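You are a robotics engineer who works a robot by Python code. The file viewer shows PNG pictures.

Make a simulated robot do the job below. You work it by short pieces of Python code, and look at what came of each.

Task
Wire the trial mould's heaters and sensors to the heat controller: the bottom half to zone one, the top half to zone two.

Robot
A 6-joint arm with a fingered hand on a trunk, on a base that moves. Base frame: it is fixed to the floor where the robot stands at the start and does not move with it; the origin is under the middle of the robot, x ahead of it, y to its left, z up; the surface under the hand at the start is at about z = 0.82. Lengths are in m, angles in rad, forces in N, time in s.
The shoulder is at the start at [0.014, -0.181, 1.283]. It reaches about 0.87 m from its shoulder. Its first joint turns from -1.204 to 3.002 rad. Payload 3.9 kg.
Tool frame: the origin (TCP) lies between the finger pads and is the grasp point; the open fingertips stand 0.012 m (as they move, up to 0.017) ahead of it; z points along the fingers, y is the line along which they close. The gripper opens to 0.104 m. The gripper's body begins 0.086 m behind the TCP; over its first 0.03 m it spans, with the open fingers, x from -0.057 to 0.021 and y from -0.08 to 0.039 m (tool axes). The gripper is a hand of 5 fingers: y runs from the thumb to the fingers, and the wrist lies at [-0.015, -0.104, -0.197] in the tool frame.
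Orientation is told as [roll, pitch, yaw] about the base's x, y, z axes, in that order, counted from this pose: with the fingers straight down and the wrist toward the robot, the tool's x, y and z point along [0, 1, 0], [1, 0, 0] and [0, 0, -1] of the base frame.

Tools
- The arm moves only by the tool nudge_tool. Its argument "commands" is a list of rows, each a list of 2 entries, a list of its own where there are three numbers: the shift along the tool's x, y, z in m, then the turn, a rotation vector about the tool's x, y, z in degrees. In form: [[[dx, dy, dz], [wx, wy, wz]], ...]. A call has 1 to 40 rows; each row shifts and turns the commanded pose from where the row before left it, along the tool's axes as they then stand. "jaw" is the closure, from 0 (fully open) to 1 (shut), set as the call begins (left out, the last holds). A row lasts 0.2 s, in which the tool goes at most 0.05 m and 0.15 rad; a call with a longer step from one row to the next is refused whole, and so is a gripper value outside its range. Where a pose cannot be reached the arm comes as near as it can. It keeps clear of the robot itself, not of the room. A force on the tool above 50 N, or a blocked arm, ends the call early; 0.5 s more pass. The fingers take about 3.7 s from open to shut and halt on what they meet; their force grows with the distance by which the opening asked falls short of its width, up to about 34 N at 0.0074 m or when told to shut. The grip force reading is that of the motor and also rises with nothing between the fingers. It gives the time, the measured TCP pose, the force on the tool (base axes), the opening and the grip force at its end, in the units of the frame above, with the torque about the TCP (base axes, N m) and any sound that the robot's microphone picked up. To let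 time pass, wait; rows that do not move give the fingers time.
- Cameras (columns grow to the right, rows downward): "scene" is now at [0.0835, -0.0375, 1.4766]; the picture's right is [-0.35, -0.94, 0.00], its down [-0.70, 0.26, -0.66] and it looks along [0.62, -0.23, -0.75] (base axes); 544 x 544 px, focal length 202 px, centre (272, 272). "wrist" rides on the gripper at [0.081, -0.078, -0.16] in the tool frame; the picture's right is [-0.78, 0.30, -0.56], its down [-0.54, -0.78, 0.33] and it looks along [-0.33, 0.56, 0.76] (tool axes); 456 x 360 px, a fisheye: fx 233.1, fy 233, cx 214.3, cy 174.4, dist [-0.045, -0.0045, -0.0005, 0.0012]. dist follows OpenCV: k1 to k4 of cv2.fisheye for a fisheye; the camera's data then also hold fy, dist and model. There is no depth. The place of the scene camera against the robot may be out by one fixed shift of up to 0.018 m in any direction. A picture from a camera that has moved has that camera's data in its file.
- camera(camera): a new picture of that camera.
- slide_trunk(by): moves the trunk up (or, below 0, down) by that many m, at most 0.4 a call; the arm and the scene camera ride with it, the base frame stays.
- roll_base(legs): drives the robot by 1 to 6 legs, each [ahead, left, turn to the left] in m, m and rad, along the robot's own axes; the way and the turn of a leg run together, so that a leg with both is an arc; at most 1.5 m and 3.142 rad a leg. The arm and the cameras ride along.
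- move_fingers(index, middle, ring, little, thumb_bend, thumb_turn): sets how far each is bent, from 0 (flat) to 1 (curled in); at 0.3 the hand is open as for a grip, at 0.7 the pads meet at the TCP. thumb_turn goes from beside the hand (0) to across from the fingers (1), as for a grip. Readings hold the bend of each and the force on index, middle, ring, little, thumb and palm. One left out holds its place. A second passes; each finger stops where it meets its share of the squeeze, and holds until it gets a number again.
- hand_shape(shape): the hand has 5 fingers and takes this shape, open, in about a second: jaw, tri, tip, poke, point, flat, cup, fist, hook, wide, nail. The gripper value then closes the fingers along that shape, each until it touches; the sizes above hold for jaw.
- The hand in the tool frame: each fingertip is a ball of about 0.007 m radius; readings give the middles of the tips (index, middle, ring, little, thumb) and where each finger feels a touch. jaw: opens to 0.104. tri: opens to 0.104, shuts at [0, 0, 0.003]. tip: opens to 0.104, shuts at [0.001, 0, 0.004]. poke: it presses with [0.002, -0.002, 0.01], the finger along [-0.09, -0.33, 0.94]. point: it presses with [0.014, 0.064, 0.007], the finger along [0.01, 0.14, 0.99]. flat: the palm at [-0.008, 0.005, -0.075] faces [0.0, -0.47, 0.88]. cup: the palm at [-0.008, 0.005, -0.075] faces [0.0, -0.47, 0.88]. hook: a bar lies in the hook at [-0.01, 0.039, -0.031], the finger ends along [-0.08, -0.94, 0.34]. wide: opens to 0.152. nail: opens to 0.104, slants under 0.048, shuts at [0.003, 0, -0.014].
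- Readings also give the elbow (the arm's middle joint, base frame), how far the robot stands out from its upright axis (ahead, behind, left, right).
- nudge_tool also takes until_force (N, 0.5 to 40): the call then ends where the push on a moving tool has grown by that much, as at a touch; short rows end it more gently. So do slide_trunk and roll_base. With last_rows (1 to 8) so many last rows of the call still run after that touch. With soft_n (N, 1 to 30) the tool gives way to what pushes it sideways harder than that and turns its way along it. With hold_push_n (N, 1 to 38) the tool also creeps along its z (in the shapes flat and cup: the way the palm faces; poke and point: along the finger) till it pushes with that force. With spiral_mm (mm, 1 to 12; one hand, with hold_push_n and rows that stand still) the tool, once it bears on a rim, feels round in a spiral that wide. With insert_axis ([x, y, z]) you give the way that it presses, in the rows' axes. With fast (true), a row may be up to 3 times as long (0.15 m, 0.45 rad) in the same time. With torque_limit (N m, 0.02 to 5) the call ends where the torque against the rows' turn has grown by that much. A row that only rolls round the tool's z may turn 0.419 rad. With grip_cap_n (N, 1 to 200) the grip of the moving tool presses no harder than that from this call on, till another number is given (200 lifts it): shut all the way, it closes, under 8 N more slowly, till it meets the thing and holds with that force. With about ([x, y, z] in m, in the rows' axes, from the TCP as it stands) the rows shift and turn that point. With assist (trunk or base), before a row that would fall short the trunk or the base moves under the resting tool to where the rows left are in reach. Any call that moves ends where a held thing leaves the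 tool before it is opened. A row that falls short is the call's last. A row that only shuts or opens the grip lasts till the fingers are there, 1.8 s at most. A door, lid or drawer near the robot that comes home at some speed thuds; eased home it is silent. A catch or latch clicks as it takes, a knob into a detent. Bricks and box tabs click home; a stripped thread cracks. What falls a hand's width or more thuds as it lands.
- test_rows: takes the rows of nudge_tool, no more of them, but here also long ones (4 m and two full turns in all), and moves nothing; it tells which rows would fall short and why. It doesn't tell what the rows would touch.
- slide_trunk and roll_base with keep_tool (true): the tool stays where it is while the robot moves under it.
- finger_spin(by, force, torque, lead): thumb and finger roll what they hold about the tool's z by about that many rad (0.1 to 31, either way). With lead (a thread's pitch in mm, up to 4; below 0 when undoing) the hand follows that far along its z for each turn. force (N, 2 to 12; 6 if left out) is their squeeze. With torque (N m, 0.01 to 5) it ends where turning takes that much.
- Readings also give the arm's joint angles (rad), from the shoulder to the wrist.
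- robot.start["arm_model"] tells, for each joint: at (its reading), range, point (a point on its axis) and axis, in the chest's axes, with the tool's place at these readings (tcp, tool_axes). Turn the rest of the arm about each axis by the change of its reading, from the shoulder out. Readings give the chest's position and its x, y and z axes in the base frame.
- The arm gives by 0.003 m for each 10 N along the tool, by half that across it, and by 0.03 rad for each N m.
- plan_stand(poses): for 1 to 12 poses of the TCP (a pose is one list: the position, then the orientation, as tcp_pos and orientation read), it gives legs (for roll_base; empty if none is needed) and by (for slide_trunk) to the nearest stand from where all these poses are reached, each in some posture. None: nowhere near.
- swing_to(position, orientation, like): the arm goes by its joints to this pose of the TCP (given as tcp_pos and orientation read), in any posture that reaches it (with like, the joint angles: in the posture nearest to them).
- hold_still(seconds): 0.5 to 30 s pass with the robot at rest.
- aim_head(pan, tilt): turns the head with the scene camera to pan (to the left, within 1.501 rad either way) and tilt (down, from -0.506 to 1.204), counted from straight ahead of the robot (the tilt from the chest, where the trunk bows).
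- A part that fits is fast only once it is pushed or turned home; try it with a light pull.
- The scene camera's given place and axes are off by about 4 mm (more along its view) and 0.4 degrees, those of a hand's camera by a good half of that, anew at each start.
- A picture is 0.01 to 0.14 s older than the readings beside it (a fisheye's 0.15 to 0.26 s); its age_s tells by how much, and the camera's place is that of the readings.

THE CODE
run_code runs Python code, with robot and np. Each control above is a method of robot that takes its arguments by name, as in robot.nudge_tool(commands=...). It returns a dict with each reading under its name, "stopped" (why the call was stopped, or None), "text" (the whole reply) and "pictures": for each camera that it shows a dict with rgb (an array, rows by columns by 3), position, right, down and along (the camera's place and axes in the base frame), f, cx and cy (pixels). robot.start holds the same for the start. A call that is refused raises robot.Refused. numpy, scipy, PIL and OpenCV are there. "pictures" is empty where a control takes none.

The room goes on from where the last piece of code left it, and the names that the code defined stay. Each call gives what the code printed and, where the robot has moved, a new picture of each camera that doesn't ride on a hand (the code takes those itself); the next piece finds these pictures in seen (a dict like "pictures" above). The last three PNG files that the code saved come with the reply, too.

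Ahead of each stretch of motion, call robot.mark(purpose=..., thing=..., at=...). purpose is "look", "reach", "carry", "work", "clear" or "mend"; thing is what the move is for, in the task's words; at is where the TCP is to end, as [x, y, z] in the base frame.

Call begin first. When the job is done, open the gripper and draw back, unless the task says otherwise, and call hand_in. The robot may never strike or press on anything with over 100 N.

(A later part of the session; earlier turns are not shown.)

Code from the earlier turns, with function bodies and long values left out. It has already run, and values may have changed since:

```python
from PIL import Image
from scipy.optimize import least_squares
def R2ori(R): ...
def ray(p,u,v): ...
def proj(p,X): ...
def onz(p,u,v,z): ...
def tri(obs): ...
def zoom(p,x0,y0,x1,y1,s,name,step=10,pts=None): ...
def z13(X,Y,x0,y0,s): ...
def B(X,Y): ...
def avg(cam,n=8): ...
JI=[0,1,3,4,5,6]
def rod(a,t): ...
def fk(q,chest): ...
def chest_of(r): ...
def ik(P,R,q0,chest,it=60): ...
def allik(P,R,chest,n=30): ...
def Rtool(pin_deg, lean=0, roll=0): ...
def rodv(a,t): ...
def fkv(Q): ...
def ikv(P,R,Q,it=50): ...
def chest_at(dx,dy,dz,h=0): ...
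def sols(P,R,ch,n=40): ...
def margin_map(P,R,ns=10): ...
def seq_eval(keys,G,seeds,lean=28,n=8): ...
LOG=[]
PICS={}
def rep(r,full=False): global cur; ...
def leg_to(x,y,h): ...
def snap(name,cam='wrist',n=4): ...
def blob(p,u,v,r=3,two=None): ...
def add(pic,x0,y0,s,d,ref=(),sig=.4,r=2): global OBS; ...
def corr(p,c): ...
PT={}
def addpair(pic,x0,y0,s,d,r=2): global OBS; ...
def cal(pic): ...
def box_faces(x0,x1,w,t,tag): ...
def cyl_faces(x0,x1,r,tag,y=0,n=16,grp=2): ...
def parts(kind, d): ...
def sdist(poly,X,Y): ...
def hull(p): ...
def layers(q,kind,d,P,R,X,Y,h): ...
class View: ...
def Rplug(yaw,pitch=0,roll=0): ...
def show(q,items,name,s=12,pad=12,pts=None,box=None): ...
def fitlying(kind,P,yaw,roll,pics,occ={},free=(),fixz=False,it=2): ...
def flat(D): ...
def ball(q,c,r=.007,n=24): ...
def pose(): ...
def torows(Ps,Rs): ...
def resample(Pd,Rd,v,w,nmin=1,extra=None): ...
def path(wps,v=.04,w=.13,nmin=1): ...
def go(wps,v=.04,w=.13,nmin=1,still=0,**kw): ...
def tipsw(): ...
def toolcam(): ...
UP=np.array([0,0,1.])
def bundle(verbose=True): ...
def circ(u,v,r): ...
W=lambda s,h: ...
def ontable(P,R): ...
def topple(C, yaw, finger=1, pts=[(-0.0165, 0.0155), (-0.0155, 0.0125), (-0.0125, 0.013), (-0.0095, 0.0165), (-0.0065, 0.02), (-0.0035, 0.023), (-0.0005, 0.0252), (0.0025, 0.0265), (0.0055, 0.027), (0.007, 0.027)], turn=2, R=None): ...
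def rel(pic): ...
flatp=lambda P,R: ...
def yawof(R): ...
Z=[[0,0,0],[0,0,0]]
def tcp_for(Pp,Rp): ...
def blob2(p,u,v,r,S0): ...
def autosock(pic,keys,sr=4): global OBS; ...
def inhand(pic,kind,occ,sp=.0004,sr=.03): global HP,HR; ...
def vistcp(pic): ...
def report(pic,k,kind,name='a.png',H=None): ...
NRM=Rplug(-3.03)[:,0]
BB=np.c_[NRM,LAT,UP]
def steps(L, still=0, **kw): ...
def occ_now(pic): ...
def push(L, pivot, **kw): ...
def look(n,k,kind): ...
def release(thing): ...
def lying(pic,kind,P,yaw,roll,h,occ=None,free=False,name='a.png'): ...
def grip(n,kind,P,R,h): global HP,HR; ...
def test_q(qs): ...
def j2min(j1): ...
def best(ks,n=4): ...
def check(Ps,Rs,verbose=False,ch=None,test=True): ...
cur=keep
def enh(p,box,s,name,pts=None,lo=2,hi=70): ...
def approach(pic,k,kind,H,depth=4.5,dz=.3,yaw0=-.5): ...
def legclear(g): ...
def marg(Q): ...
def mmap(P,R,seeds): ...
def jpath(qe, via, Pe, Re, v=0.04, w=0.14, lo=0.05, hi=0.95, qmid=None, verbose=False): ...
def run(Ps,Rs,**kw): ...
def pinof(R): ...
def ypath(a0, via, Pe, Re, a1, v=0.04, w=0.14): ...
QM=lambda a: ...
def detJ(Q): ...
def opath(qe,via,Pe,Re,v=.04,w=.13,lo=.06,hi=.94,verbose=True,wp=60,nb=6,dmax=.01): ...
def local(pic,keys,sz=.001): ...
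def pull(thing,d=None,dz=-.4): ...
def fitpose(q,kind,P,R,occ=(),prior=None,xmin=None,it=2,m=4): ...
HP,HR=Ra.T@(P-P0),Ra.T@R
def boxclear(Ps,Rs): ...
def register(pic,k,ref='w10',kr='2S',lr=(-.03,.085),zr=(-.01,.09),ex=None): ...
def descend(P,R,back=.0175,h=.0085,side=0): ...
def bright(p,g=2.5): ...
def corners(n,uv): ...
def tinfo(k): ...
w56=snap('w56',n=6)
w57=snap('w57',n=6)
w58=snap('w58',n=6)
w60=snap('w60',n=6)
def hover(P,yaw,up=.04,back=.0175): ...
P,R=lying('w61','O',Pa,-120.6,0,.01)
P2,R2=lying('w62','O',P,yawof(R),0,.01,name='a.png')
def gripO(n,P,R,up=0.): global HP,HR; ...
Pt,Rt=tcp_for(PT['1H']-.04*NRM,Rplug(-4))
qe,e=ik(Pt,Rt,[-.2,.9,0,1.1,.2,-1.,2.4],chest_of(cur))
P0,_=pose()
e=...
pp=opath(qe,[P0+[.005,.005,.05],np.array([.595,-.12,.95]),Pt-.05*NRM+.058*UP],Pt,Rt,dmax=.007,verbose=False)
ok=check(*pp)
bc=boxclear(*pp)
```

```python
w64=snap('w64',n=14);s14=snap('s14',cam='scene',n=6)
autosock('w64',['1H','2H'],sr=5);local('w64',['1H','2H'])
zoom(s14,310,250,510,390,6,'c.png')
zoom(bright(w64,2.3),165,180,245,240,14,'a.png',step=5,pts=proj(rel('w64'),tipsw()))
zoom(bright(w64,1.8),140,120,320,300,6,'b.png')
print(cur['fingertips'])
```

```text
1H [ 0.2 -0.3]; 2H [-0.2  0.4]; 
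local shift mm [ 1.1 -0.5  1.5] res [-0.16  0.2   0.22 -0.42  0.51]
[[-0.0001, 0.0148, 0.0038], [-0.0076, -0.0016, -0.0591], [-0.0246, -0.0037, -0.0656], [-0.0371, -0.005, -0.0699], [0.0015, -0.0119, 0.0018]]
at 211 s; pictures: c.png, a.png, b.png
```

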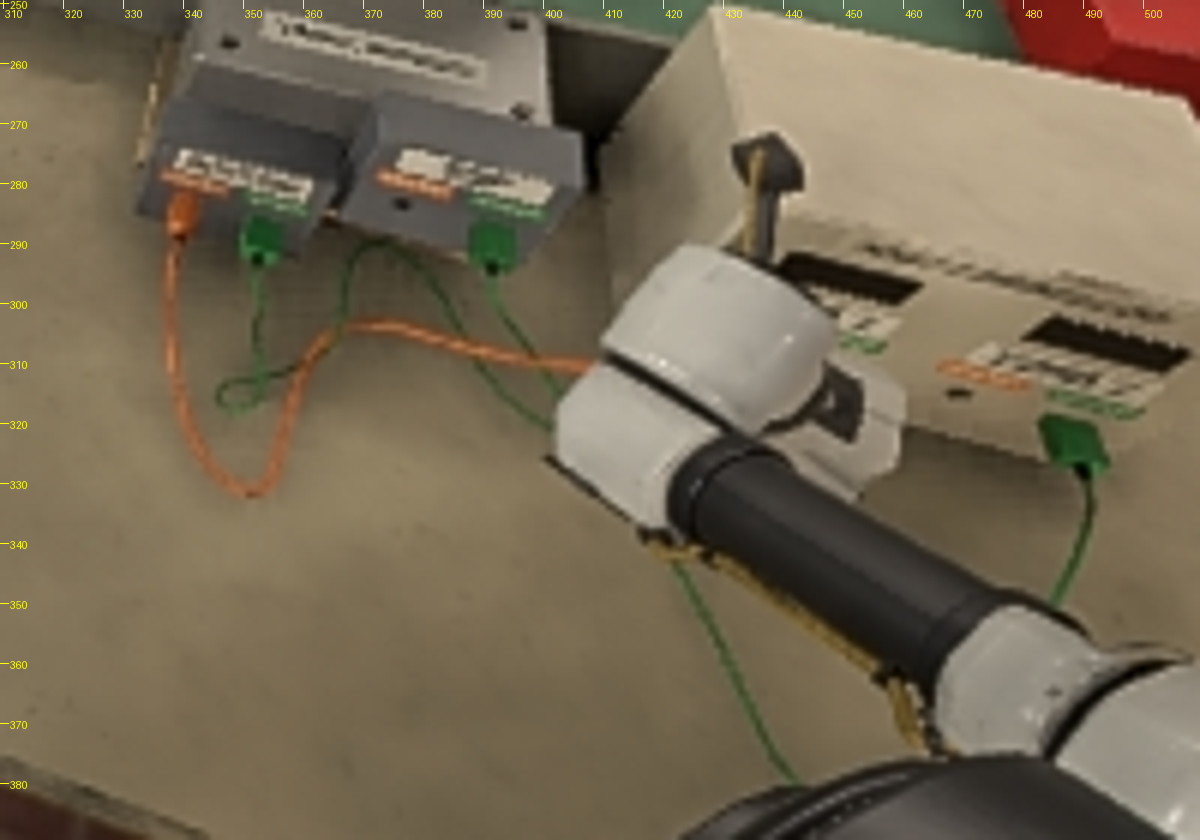

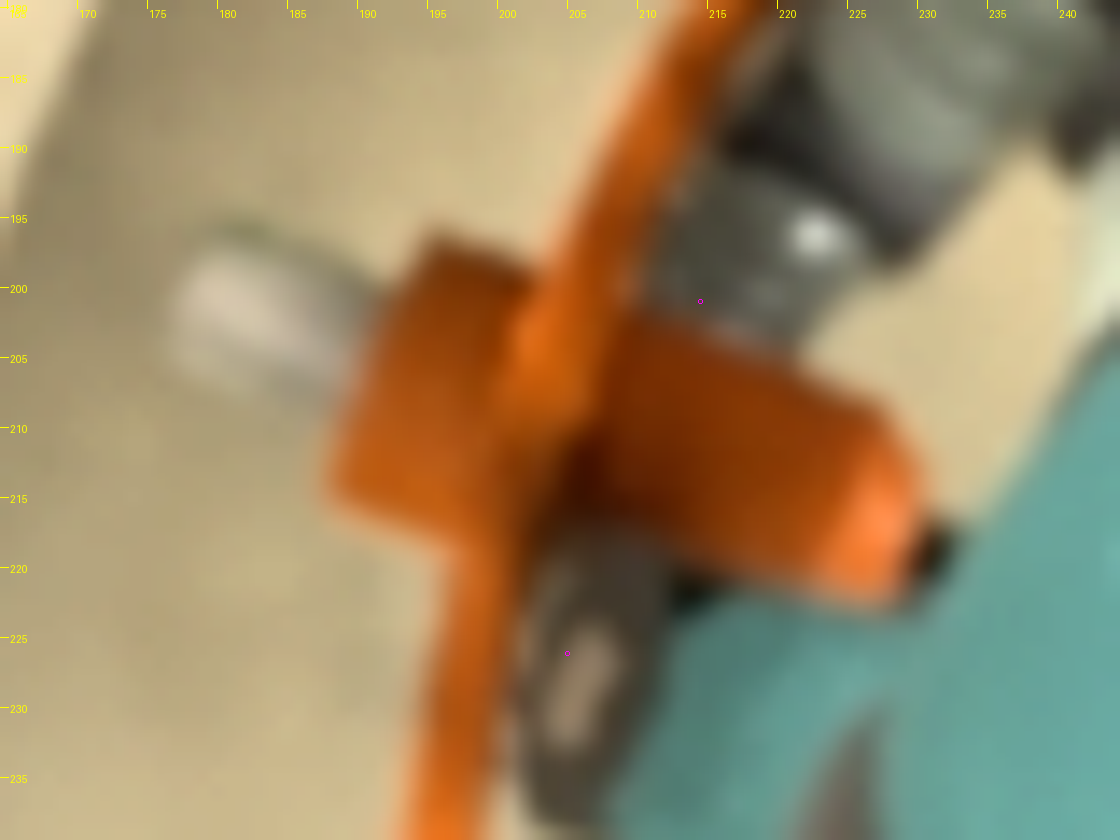

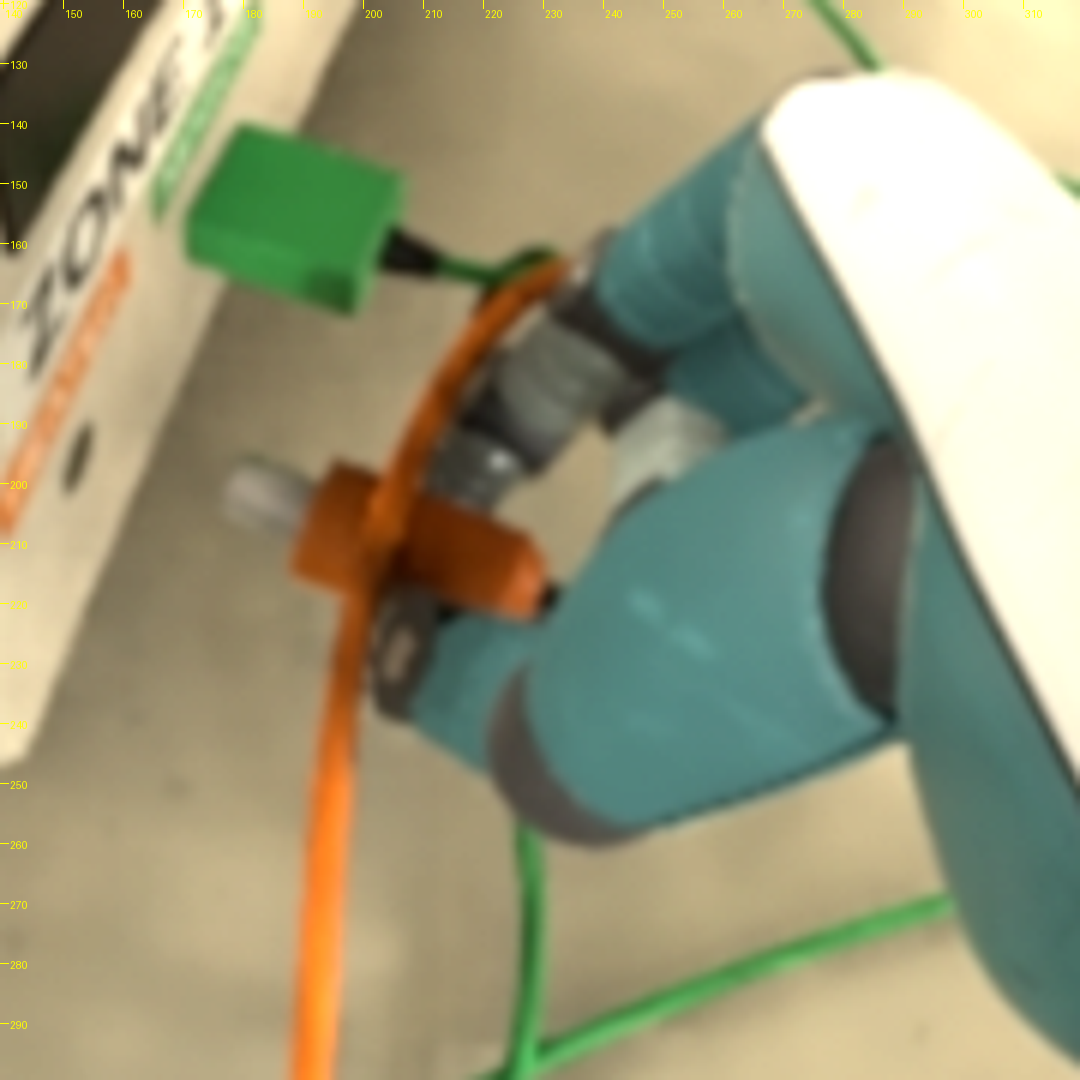

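```python
def manual(pic,top,bot,front,pin=None,r=.0097):
    # plug pose in the hand from edge points; height and pitch as at the grasp
    q=rel(pic);p=PICS[pic];Pp,Rp=p['P']+p['R']@HP,p['R']@HR
    def mk(x): return Pp+Rp@[x[0],x[1],0],rod(Rp[:,2],x[2])@Rp
    def ray(u):
        d=onz(q,*u,Pp[2])-q['position'];return d/np.linalg.norm(d)
    def f(x):
        P,R=mk(x);a=R[:,0];res=[]
        for U,s in ((top,-r),(bot,r),(pin or [],0)):
            for u in U:
                n=np.cross(ray(u),a);n/=np.linalg.norm(n);n*=np.sign(n@R[:,1]);res.append((q['position']-P)@n-s)
        for u in front:
            d=ray(u);A=np.c_[d,-a];t=np.linalg.lstsq(A,P-q['position'],rcond=None)[0];res.append(t[1])
        return np.array(res)*1000
    o=least_squares(f,[0,0,0.],x_scale=[.001,.001,.02]);P,R=mk(o.x);print('slip',(o.x[:2]*1000).round(1),np.degrees(o.x[2]).round(1),'res',f(o.x).round(1))
    return p['R'].T@(P-p['P']),p['R'].T@R
H=manual('w64',[(196,196.1),(201,198),(212,202.2),(222,206),(227,208)],[(188.5,215.8),(196,218.4)],[(195,195.8),(187.3,215.3)],[(178.5,200.7),(188,204.2)])
report('w64','1H','O','a.png',H)
cab=[(205,178),(224,178),(212,200),(207,215),(203,245),(189,245),(194,218),(198,203)]
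H2=inhand('w64','O',occ_now('w64')+[cab]);report('w64','1H','O','b.png',H2)
```

```text
slip [ 1.1 -3.2] -4.4 res [ 0.4  0.3  0.2  0.1  0.2 -0.5 -0.9  0.3 -0.1  0.1 -0.1]
vis-read [ 0.9  0.9 -0.3] tip-socket (in,left,up) mm [-22.8  -3.3   1.7] face [-36.2  -2.    1.7] ypr [-5.3 -0.1  0.1]
fit [ 0.7453 -0.2063  0.8667] ypr [-8.7  0.6 -0.1] rms 3.43
 slip mm [ 0.3 -4.   0.8] deg [ 0.   0.7 -4.7]
vis-read [ 0.9  0.9 -0.3] tip-socket (in,left,up) mm [-23.6  -4.1   2.4] face [-37.   -2.7   2.5] ypr [-5.6  0.5  0. ]
at 211 s; pictures: a.png, b.png
```

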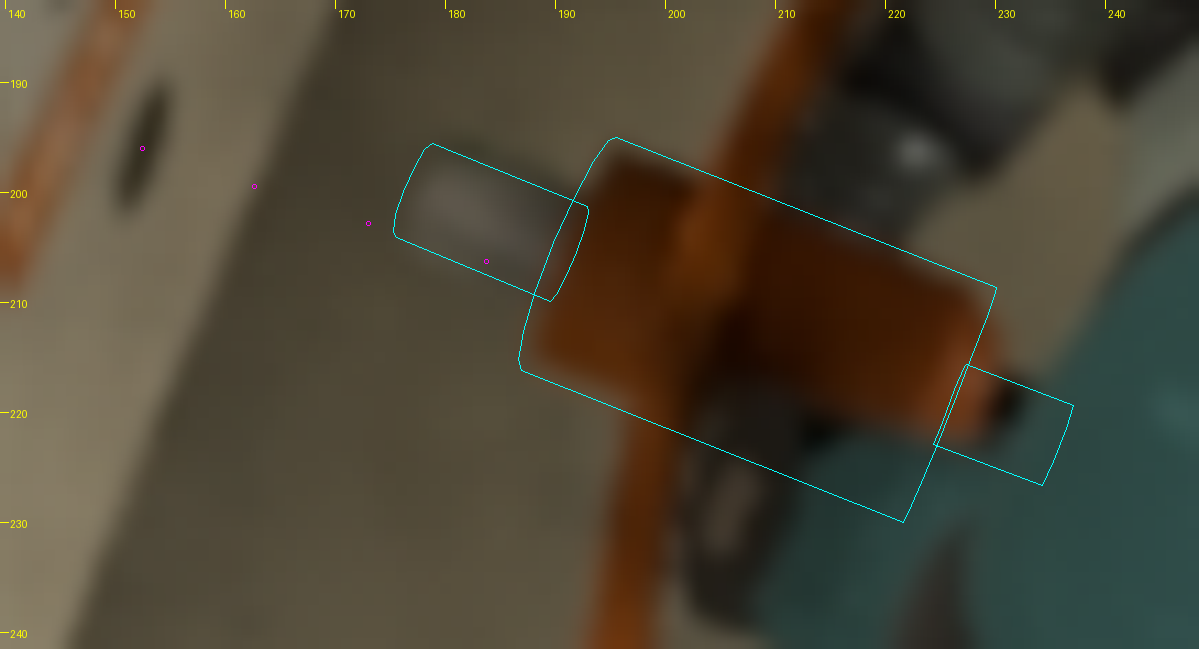

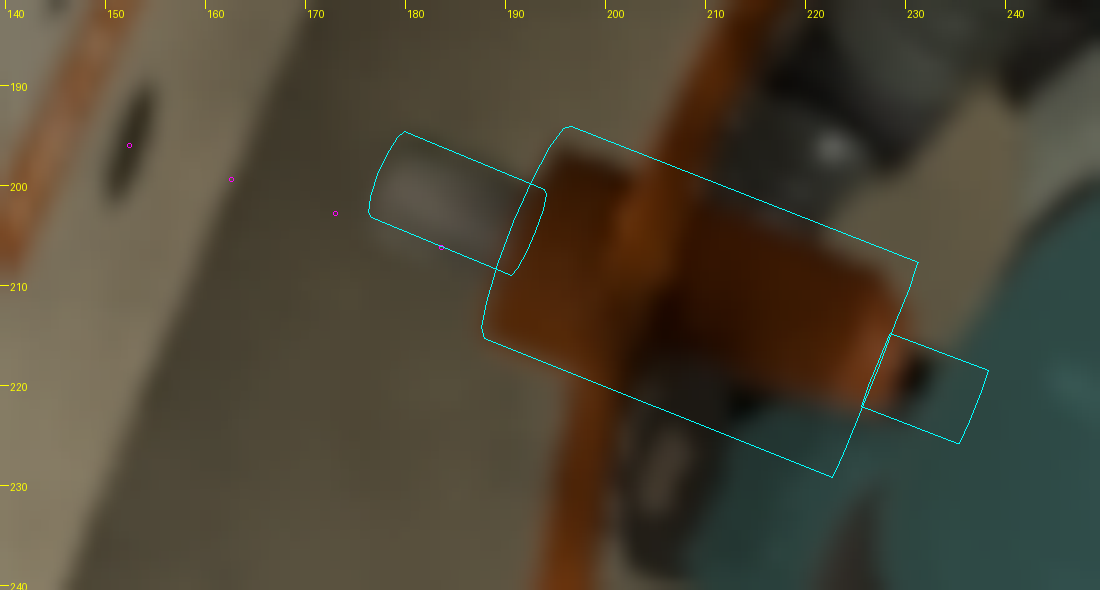

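```python
H=(H[0]+H[1]@np.array([-.0005,0,0]),H[1])
robot.mark(purpose='work',thing='push the heater plug into the ZONE 1 heater socket',at=(pose()[0]+.033*NRM).tolist())
approach('w64','1H','O',H,dz=.2);tinfo('1H')
w65=snap('w65',n=8);zoom(bright(w65,2),150,170,250,250,11,'b.png')
```

```text
t 212.7 stop None P [0.752, -0.2014, 0.8678] o [0.487, 0.002, -1.574] F [-1.5, 0.2, 0.0] M [0.01, -0.02, 0.02] w 0.0129 g 34.3 ff [29.8, 0.0, 0.1, 0.0, 29.5, 0.0] q [-0.347, 0.965, 0.0, 1.253, 0.183, -1.089, 2.562] {'touch': [[0.0016, 0.0114, 0.0041], None, None, None, [0.0005, -0.0068, 0.0025]], "joints allow a turn about the tool's z of": [1.396, -1.047]}
   planned [27.5  0.5 -1.5] moved [25.2  0.4 -2. ]
   tips [[-29.0, -13.2, 0.5], [-29.9, 13.5, 3.1]] touch [[1.5, 3.5, 0.5], [-0.3, -5.1, -1.1]] F [-1.5  0.1  0. ] None
at 213 s; pictures: scene, b.png
```

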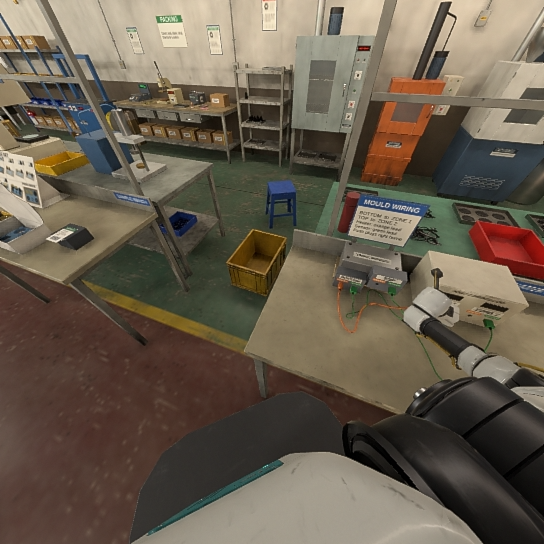

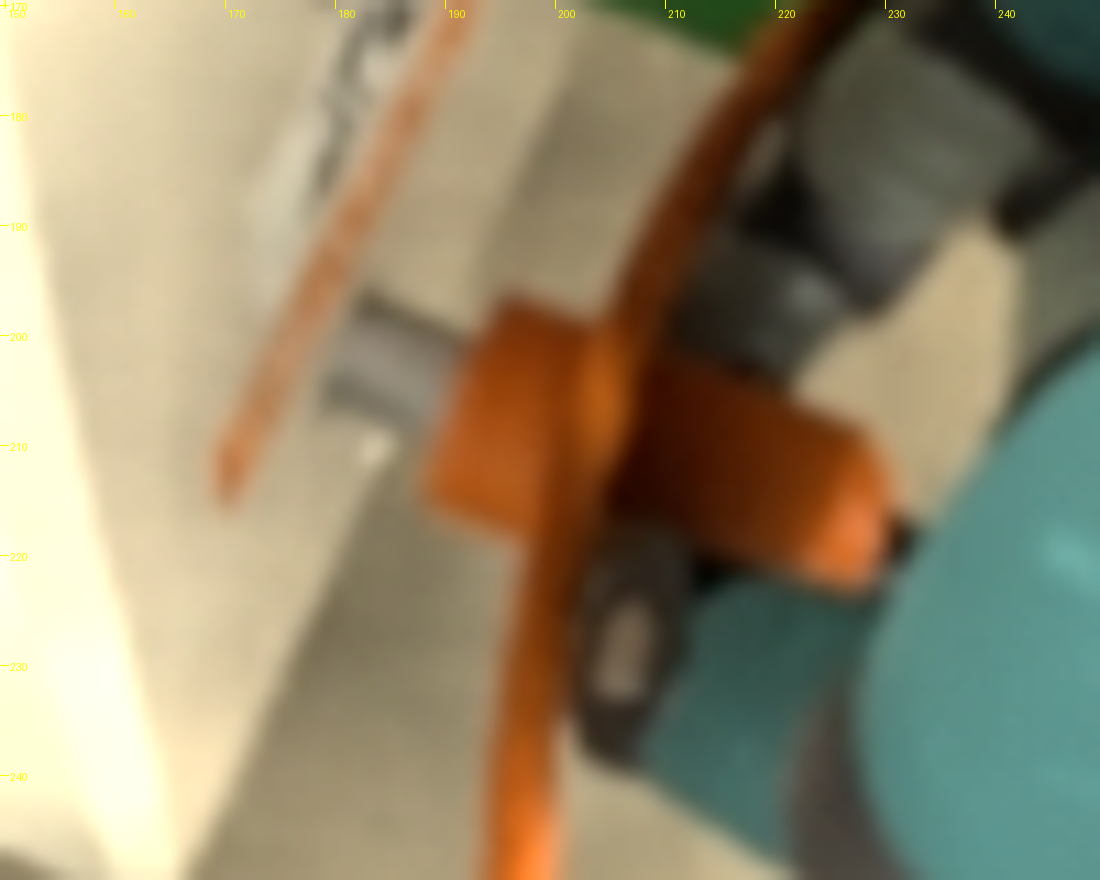

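```python
steps([(2,0,0),(2,0,0),(2,.1,.2),(1.5,.2,.3)],until_force=4.5);tinfo('1H')
w66=snap('w66',n=6);zoom(bright(w66,2),150,170,250,250,11,'b.png')
def L_(t): return [l for l in LOG if abs(l['t']-t)<.05][0]
def Jac(q,ch):
    p,Rq,pts,axs=fk(np.array(q,float),ch);return np.r_[np.cross(axs,p-pts).T,axs.T]
rows=[];rhs=[]
for t0,t1,cmd,yaw in [(159.9,162.0,(17.5,.4,0),-1.5),(164.0,166.2,(-13.5,-3,0),0),(172.0,174.2,(18.4,0,0),0),(174.2,176.3,(-20,0,3),0),(176.3,178.9,(10.3,2.8,2.2),0),(180.3,182.2,(9,-3.4,-5.1),0)]:
    a,b=L_(t0),L_(t1);J=Jac((np.array(a['joint angles'])+b['joint angles'])/2,chest_of(a));dF=np.array(b['force'])-a['force'];tau=J[:3].T@dF
    d=np.array(b['tcp_pos'])-a['tcp_pos']-BB@np.array(cmd)/1000;rows.append(J[:3]*tau);rhs.append(d)
    print('tau',tau.round(1),'dq',((np.array(b['joint angles'])-a['joint angles'])[JI]-np.linalg.solve(J,np.r_[BB@np.array(cmd)/1000,0,0,np.radians(yaw)])).round(3))
from scipy.optimize import nnls
A=np.vstack(rows);y=np.concatenate(rhs);c0=np.array([.001,.001,.001,.003,.003,.003])
cj=nnls(np.r_[A/.001,np.diag(1/c0)*.7],np.r_[y/.001,np.ones(6)*.7])[0];print(cj,((A@cj-y)*1000).round(1))
def compl(r=None):
    r=r or cur;J=Jac(r['joint angles'],chest_of(r))[:3];return (BB.T@J@np.diag(cj)@J.T@BB*1000)
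print(compl(L_(178.9)).round(2));print(compl().round(2))
```

```text
t 214.2 stop stopped in row 4: the force on the tool changed by as much as was asked; the commanded pose now lies on the row's line, as far along as the tool got P [0.7571, -0.2021, 0.8669] o [0.49, 0.001, -1.576] F [-3.0, -1.4, 0.5] M [-0.04, -0.02, -0.06] w 0.013 g 34.2 ff [29.6, 0.0, 0.0, 0.1, 29.0, 0.0] q [-0.323, 0.955, 0.0, 1.229, 0.176, -1.084, 2.545] {'touch': [[0.0001, 0.0127, 0.0041], None, None, None, [-0.0009, -0.006, 0.0024]], "joints allow a turn about the tool's z of": [1.222, -1.047], 'stopped in row 4': "the force on the tool changed by as much as was asked; the commanded pose now lies on the row's line, as far along as the tool got"}
   moved [ 5.1 -0.4 -0.9] tips [0.0001, 0.0159, 0.0037] [0.0003, -0.0093, 0.0008]
   tips [[-23.7, -14.7, -0.2], [-26.1, 10.4, 2.5]] touch [[0.0, 3.2, -0.3], [-0.1, -3.3, -2.0]] F [-2.9 -1.6  0.5] None
tau [-4.6 -5.4 -1.9  1.2 -2.6 -0.4] dq [-0.021 -0.004  0.033  0.005 -0.016 -0.005]
tau [ 6.1  3.4  3.2 -1.2  3.5  0.3] dq [ 0.014  0.001 -0.02  -0.009  0.024  0.005]
tau [-7.9 -9.  -3.8  2.9 -3.  -0.6] dq [-0.012 -0.006  0.003  0.007 -0.01   0.005]
tau [ 7.2  9.1  3.3 -2.7  3.   0.6] dq [ 0.007  0.008  0.006 -0.006  0.007 -0.007]
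tau [-2.6 -2.8 -1.1  0.8 -1.2 -0.2] dq [-0.005 -0.002  0.002  0.002 -0.004 -0.001]
tau [ 4.5  4.   2.2 -1.3  1.9  0.3] dq [ 0.009  0.003 -0.005 -0.004  0.009  0.001]
[0.0001 0.0008 0.0006 0.006  0.0101 0.003 ] [ 1.  -1.1 -2.8 -0.6  0.9  0.9 -0.4  0.9  0.9  0.1  0.  -1.6 -1.1  1.4
  1.  -1.  -0.1  1.8]
[[ 0.47  0.09  0.19]
 [ 0.09  0.53 -0.2 ]
 [ 0.19 -0.2   0.35]]
[[ 0.4   0.22  0.26]
 [ 0.22  0.48 -0.09]
 [ 0.26 -0.09  0.38]]
at 214 s; pictures: scene, b.png
```

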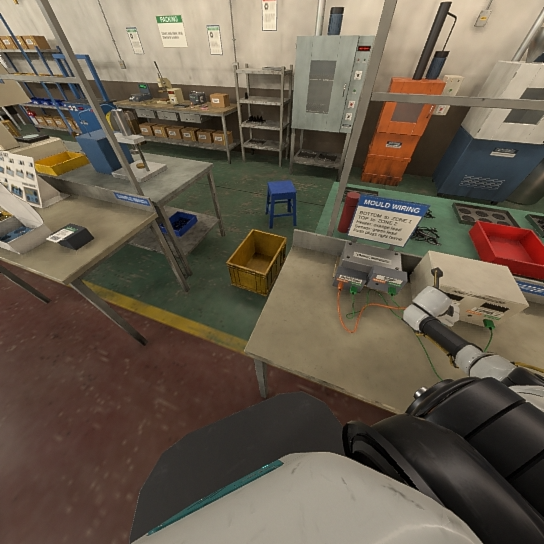

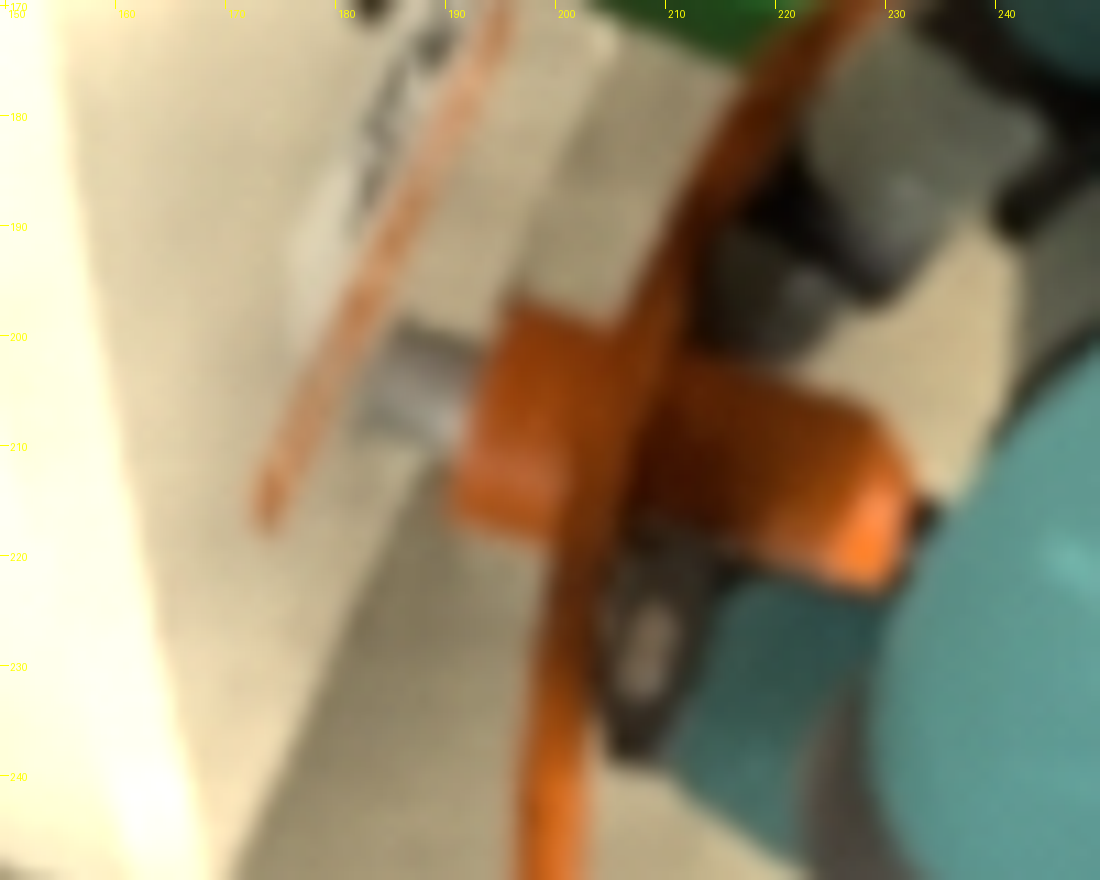

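```python
push([(.5,.9,.5,-1.8),(1.3,.7,.5,-1.8),(1.8,.5,.5,-1.4),(1.8,.5,.4,-1.)],PT['1H'],until_force=7.);tinfo('1H')
w67=snap('w67',n=6);zoom(bright(w67,2),150,170,250,250,11,'b.png')
```

```text
t 215.3 stop None P [0.7609, -0.1983, 0.8701] o [0.494, 0.002, -1.684] F [-6.1, -1.0, -1.1] M [-0.01, 0.05, -0.11] w 0.0136 g 33.8 ff [29.6, 0.1, 0.1, 0.0, 27.4, 0.0] q [-0.208, 0.906, 0.0, 1.18, 0.147, -1.185, 2.541] {'touch': [[0.0002, 0.0144, 0.0042], None, None, None, [-0.0012, -0.0051, 0.0011]], "joints allow a turn about the tool's z of": [1.222, -1.222]}
   moved [3.6 4.  3.2] tips [0.0, 0.0167, 0.0036] [0.0, -0.009, 0.0014]
   tips [[-22.0, -11.7, 3.0], [-21.5, 14.0, 5.0]] touch [[0.6, 2.3, -0.4], [-1.4, -3.8, -0.3]] F [-6.  -1.3 -1.1] None
at 215 s; pictures: scene, b.png
```

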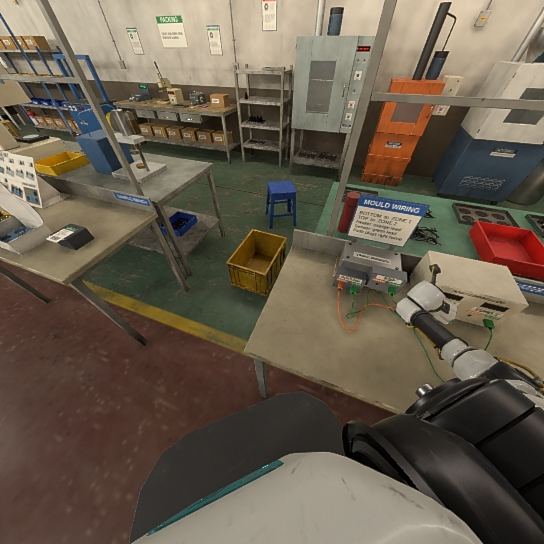

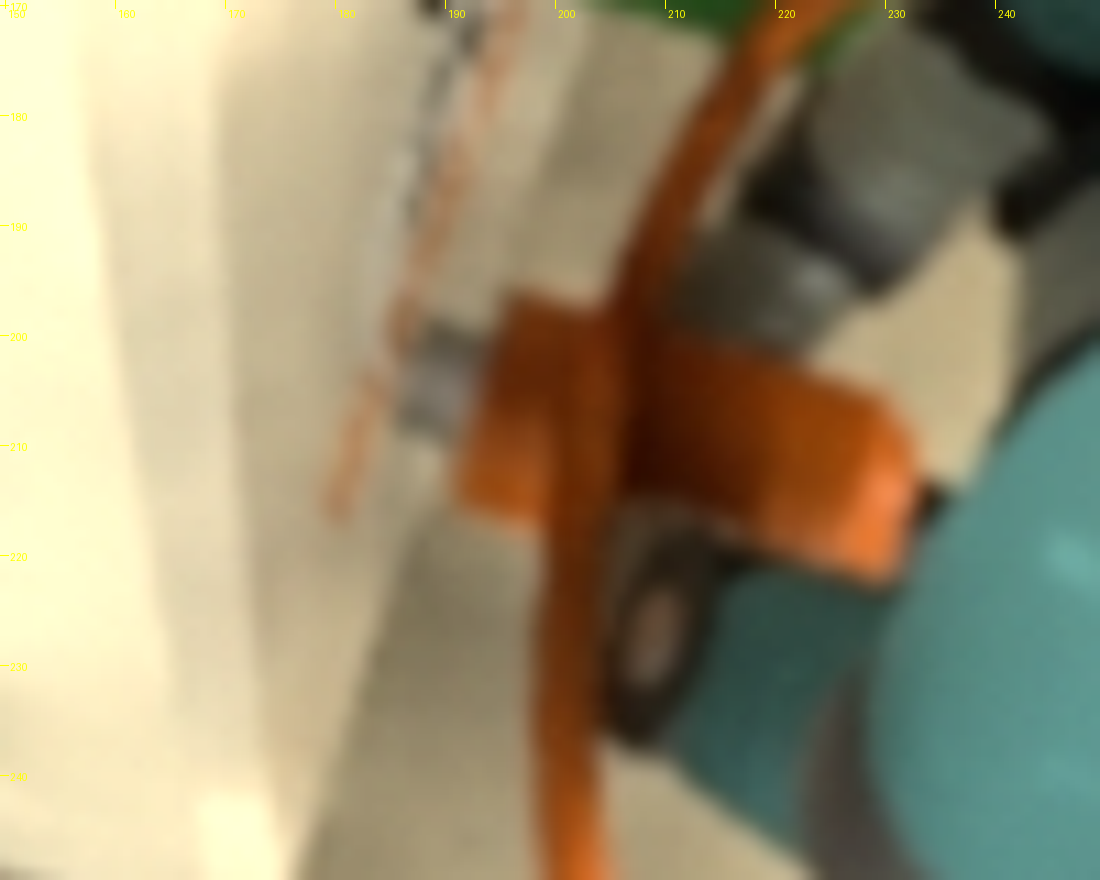

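```python
push([(1.8,.6,0,-1),(1.8,.8,0,-1),(1.8,.7,.1,-1),(2,.4,.1,-.5),(2,.2,.1,0),(1.5,.2,.1,0)],PT['1H'],until_force=11.);tinfo('1H')
w68=snap('w68',n=6);zoom(bright(w68,2),150,170,250,250,11,'b.png')
```

```text
t 216.8 stop None P [0.7695, -0.1959, 0.8688] o [0.488, -0.005, -1.748] F [-11.4, -2.3, -0.2] M [0.01, 0.02, -0.23] w 0.0152 g 34.0 ff [28.2, 0.0, 0.0, 0.0, 25.5, 0.0] q [-0.072, 0.852, 0.0, 1.073, 0.093, -1.229, 2.498] {'touch': [[-0.0014, 0.019, 0.0046], None, None, None, [-0.0032, 0.0013, 0.0005]], "joints allow a turn about the tool's z of": [0.873, -1.396], 'heard': 'snap'}
   moved [ 8.5  2.9 -1.3] tips [-0.0011, 0.022, 0.0053] [-0.0036, -0.004, -0.0008]
   tips [[-15.5, -14.1, -0.2], [-17.3, 12.3, 3.9]] touch [[-0.2, 3.1, 0.5], [0.3, -5.4, -0.9]] F [-11.3  -2.9  -0.2] snap
at 217 s; pictures: scene, b.png
```

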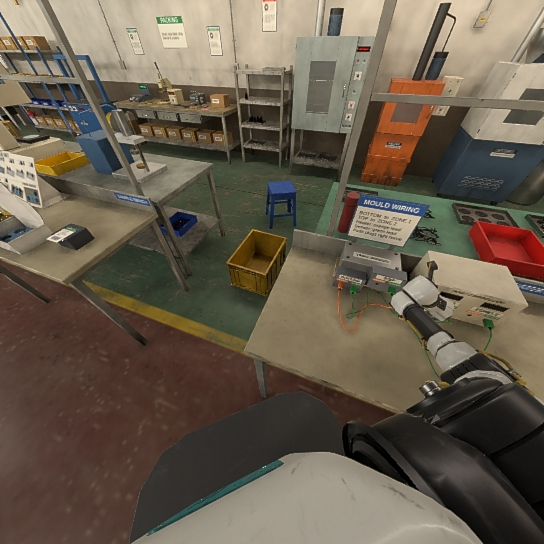

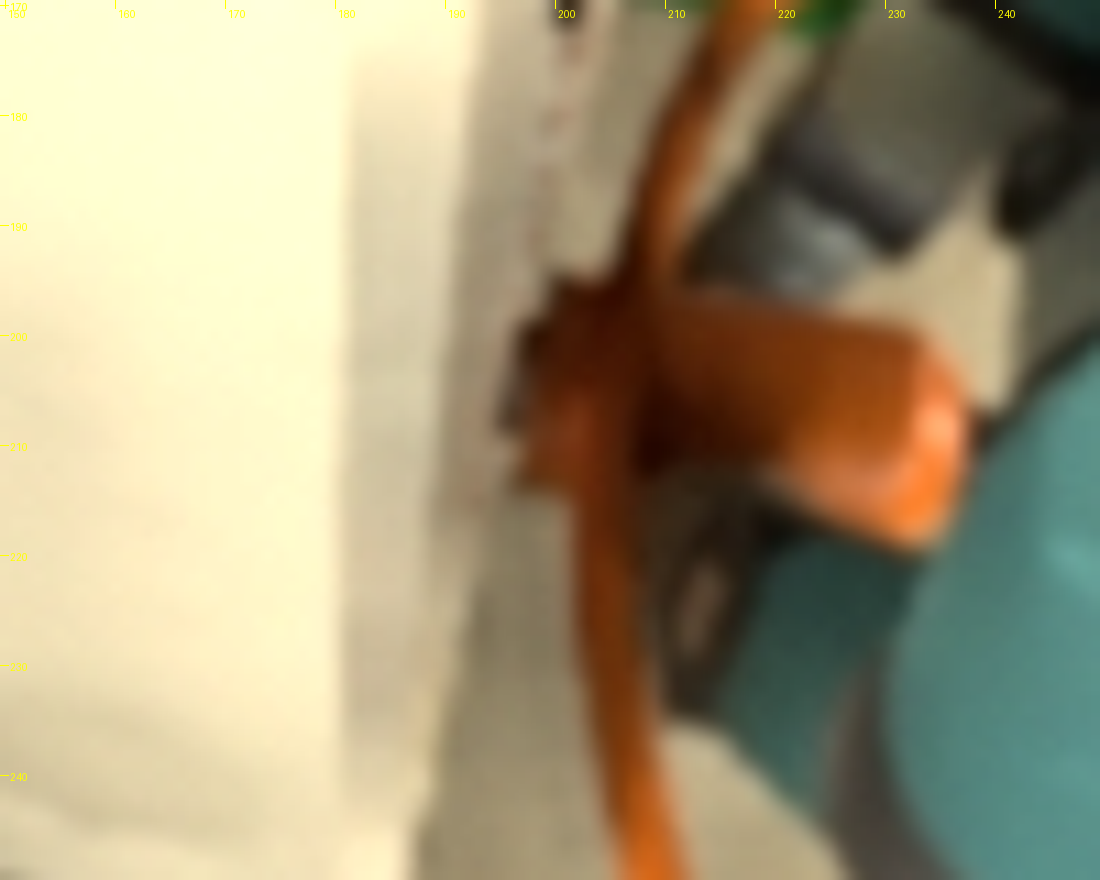

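```python
push([(1.5,.6,.2,0),(1.5,.6,.2,0),(1.3,.4,.2,0)],PT['1H'],until_force=6.);tinfo('1H')
w69=snap('w69',n=8)
def pair(items,box,s,name,g=2):
    ims=[]
    for p in items:
        zoom(bright(p,g),*box,s,'tmp.png',step=5);ims.append(np.array(Image.open('tmp.png')))
    Image.fromarray(np.hstack(ims)).save(name)
pair([w68,w69],(180,185,220,225),15,'a.png',1.7)
pair([w58,w60],(170,195,210,235),15,'b.png',2.2)
import os;os.remove('tmp.png')
```

```text
t 217.8 stop None P [0.7703, -0.1948, 0.8679] o [0.484, -0.003, -1.753] F [-17.0, -2.7, 0.8] M [0.01, 0.04, -0.31] w 0.016 g 33.2 ff [27.5, 0.1, 0.0, 0.1, 25.2, 0.0] q [-0.045, 0.841, 0.0, 1.051, 0.08, -1.229, 2.485] {'touch': [[-0.0012, 0.0204, 0.0042], None, None, None, [-0.0043, 0.0017, -0.0004]], "joints allow a turn about the tool's z of": [0.873, -1.222]}
   moved [ 0.7  1.1 -0.9] tips [-0.0009, 0.0234, 0.0053] [-0.0051, -0.0034, -0.0016]
   tips [[-14.9, -14.4, -1.0], [-18.3, 13.1, 3.1]] touch [[-0.4, 3.1, 0.8], [0.6, -5.2, -0.7]] F [-16.8  -3.6   0.8] None
at 218 s; pictures: scene, a.png, b.png
```

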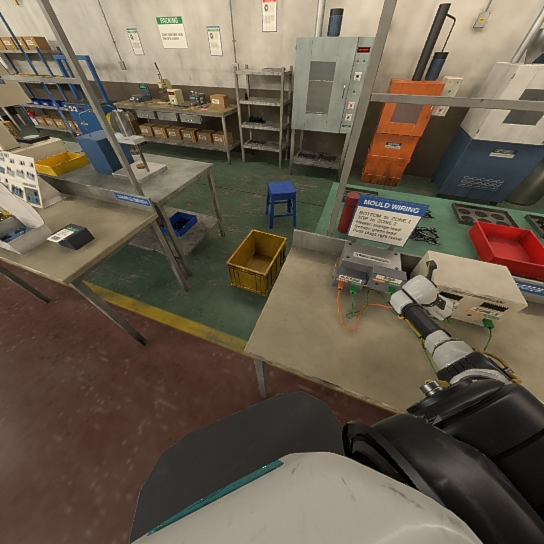

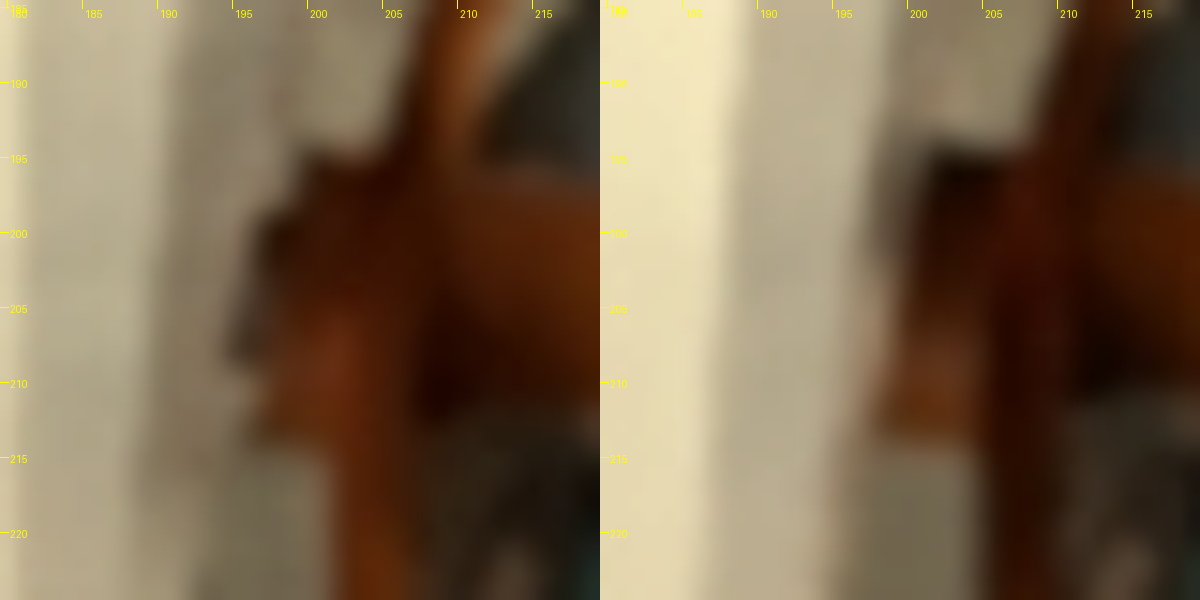

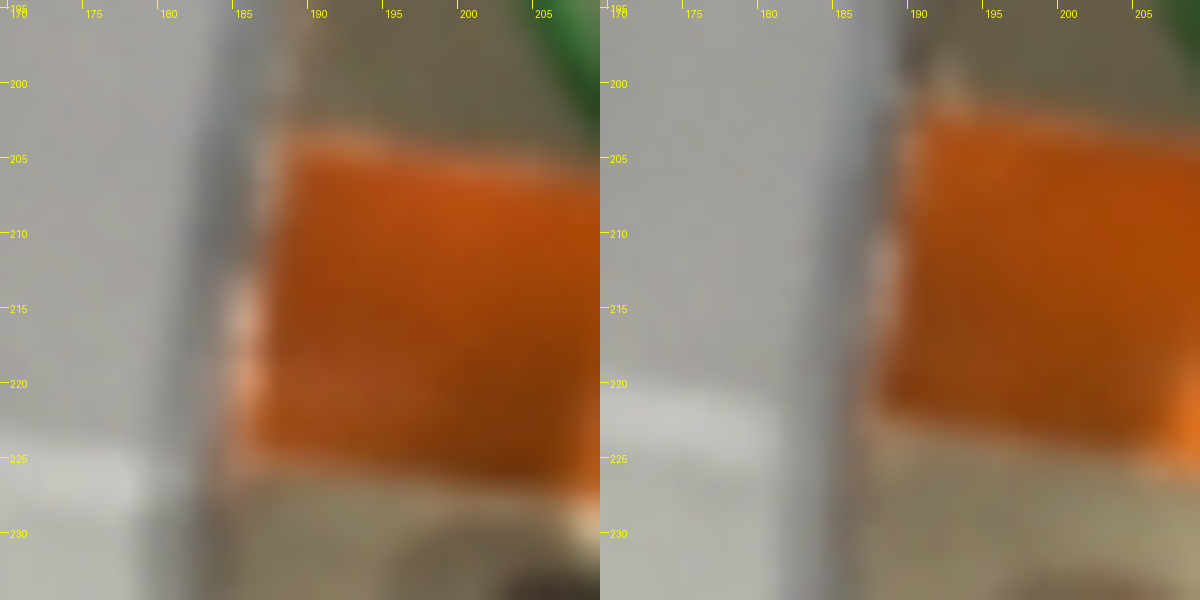

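```python
pair([w56,w57],(150,190,185,235),16,'a.png',2.2)
robot.mark(purpose='work',thing='light pull on the ZONE 1 heater plug',at=(pose()[0]-.004*NRM).tolist())
d=13.
push([(-d*f,-7.*f,-3.*f,0) for f in (.22,.28,.25,.15,.1)]+[(0,0,0,0)]*2,PT['1H']);tinfo('1H')
w70=snap('w70',n=8);pair([w68,w70],(180,185,220,225),15,'b.png',1.7);os.remove('tmp.png')
```

```text
t 219.3 stop None P [0.7674, -0.1966, 0.8682] o [0.498, 0.003, -1.732] F [1.2, 3.4, 1.4] M [-0.05, -0.04, 0.02] w 0.0161 g 34.1 ff [26.3, 0.0, 0.0, 0.0, 29.5, 0.1] q [-0.12, 0.867, 0.0, 1.114, 0.108, -1.213, 2.527] {'mean force': [0.98, 2.68, 1.14], 'touch': [[-0.0008, 0.0192, 0.0039], None, None, None, [-0.0015, -0.0004, 0.0002]], "joints allow a turn about the tool's z of": [1.047, -1.396]}
   moved [-2.8 -2.   0.3] tips [-0.0009, 0.0225, 0.005] [-0.0016, -0.0037, -0.001]
   tips [[-17.1, -15.4, -0.6], [-17.8, 11.0, 4.5]] touch [[-0.1, 3.3, 1.0], [0.3, -3.3, -1.0]] F [0.8 2.7 1.1] None
at 219 s; pictures: scene, a.png, b.png
```

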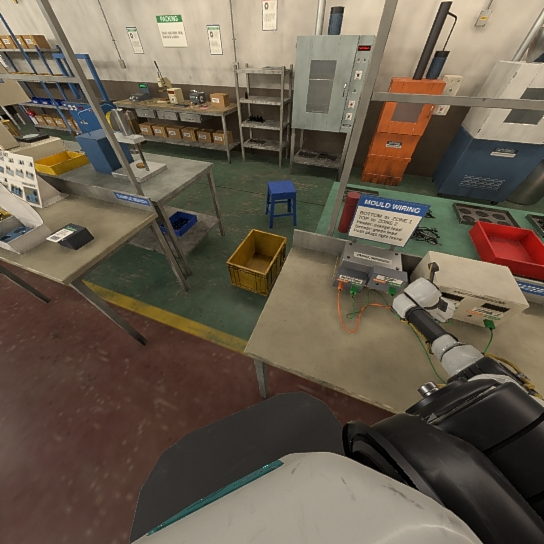

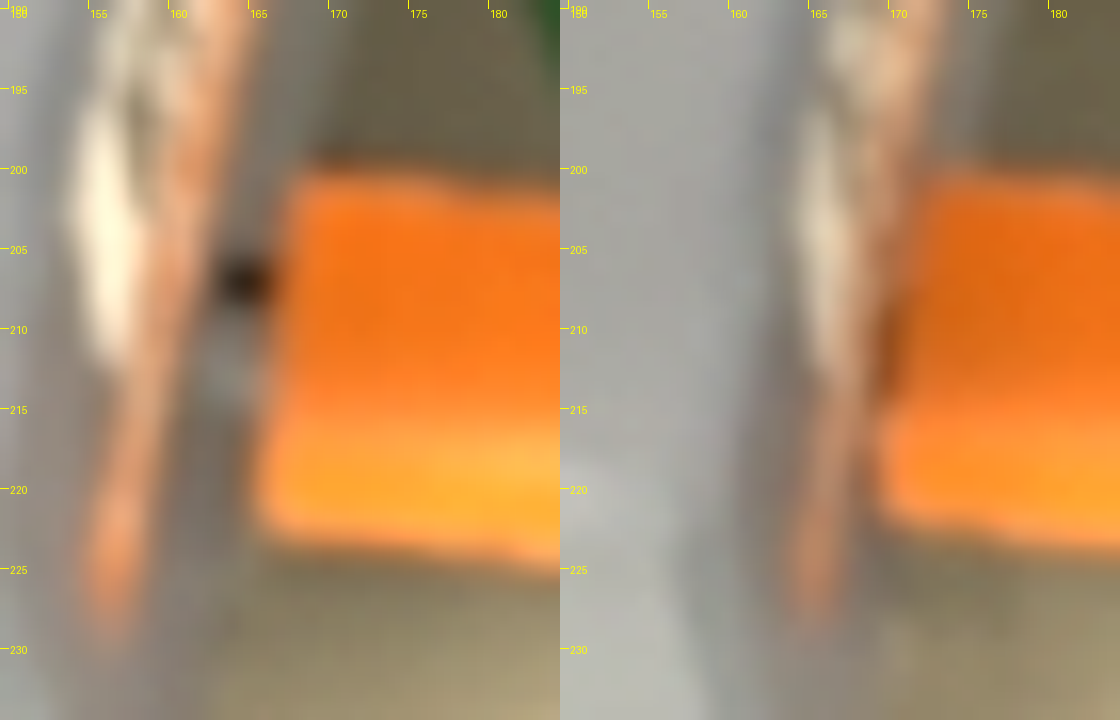

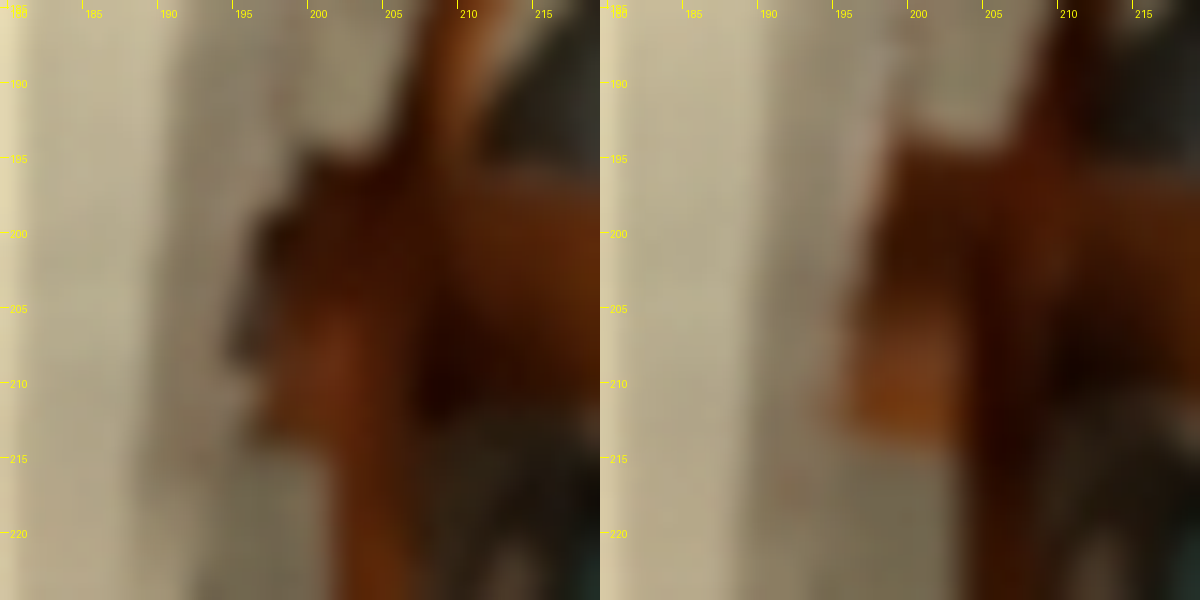

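```python
steps([(-1.3,.3,0),(-1.2,.3,0)],still=2);tinfo('1H')
w71=snap('w71',n=6)
if cur['force'][0]>2.5 and not cur.get('heard'):
    P0,_=pose();robot.mark(purpose='clear',thing='the ZONE 1 heater plug',at=(P0-.015*NRM+.04*UP).tolist())
    steps([(0,-1,0),(0,-2,.5),(0,-2,.5),(0,-1.5,.5)],jaw=.70);tinfo('1H')
w72=snap('w72',n=6);pair([w71,w72],(180,185,220,225),15,'a.png',1.7);os.remove('tmp.png')
zoom(bright(w72,1.6),140,120,320,300,6,'b.png')
s15=snap('s15',cam='scene',n=4);zoom(s15,310,250,510,390,6,'c.png')
```

```text
t 220.2 stop None P [0.7683, -0.1958, 0.8672] o [0.501, 0.0, -1.73] F [5.9, 0.3, -0.6] M [-0.02, -0.02, 0.06] w 0.016 g 34.1 ff [26.9, 0.0, 0.0, 0.0, 27.6, 0.0] q [-0.134, 0.871, 0.0, 1.129, 0.11, -1.216, 2.536] {'mean force': [5.17, 0.89, -0.17], 'touch': [[-0.0001, 0.0196, 0.0044], None, None, None, [-0.0004, 0.0, 0.0005]], "joints allow a turn about the tool's z of": [1.047, -1.396]}
   moved [ 0.9  0.8 -1. ] tips [0.0001, 0.0223, 0.0053] [-0.0016, -0.0037, -0.001]
   tips [[-15.2, -14.5, -1.3], [-16.9, 11.8, 3.4]] touch [[-0.3, 2.7, 0.7], [1.4, -3.9, -0.7]] F [ 5.1  1.2 -0.2] None
t 222.3 stop None P [0.762, -0.2035, 0.8693] o [0.493, 0.0, -1.736] F [-1.1, 0.5, -1.1] M [-0.01, 0.04, -0.02] w 0.0317 g 0.0 ff [0.0, 0.1, 0.0, 0.0, 0.0, 0.0] q [-0.164, 0.892, 0.0, 1.136, 0.138, -1.211, 2.548] {"joints allow a turn about the tool's z of": [1.047, -1.396]}
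   moved [-5.9 -8.   2.1] tips [0.0008, 0.0235, 0.0043] [-0.0002, -0.0257, 0.0034]
   tips [[-21.2, -23.7, 2.0], [-17.0, 25.3, 2.3]] touch [None, None] F [-1.1  0.4 -1.1] None
at 222 s; pictures: scene, a.png, b.png, c.png
```

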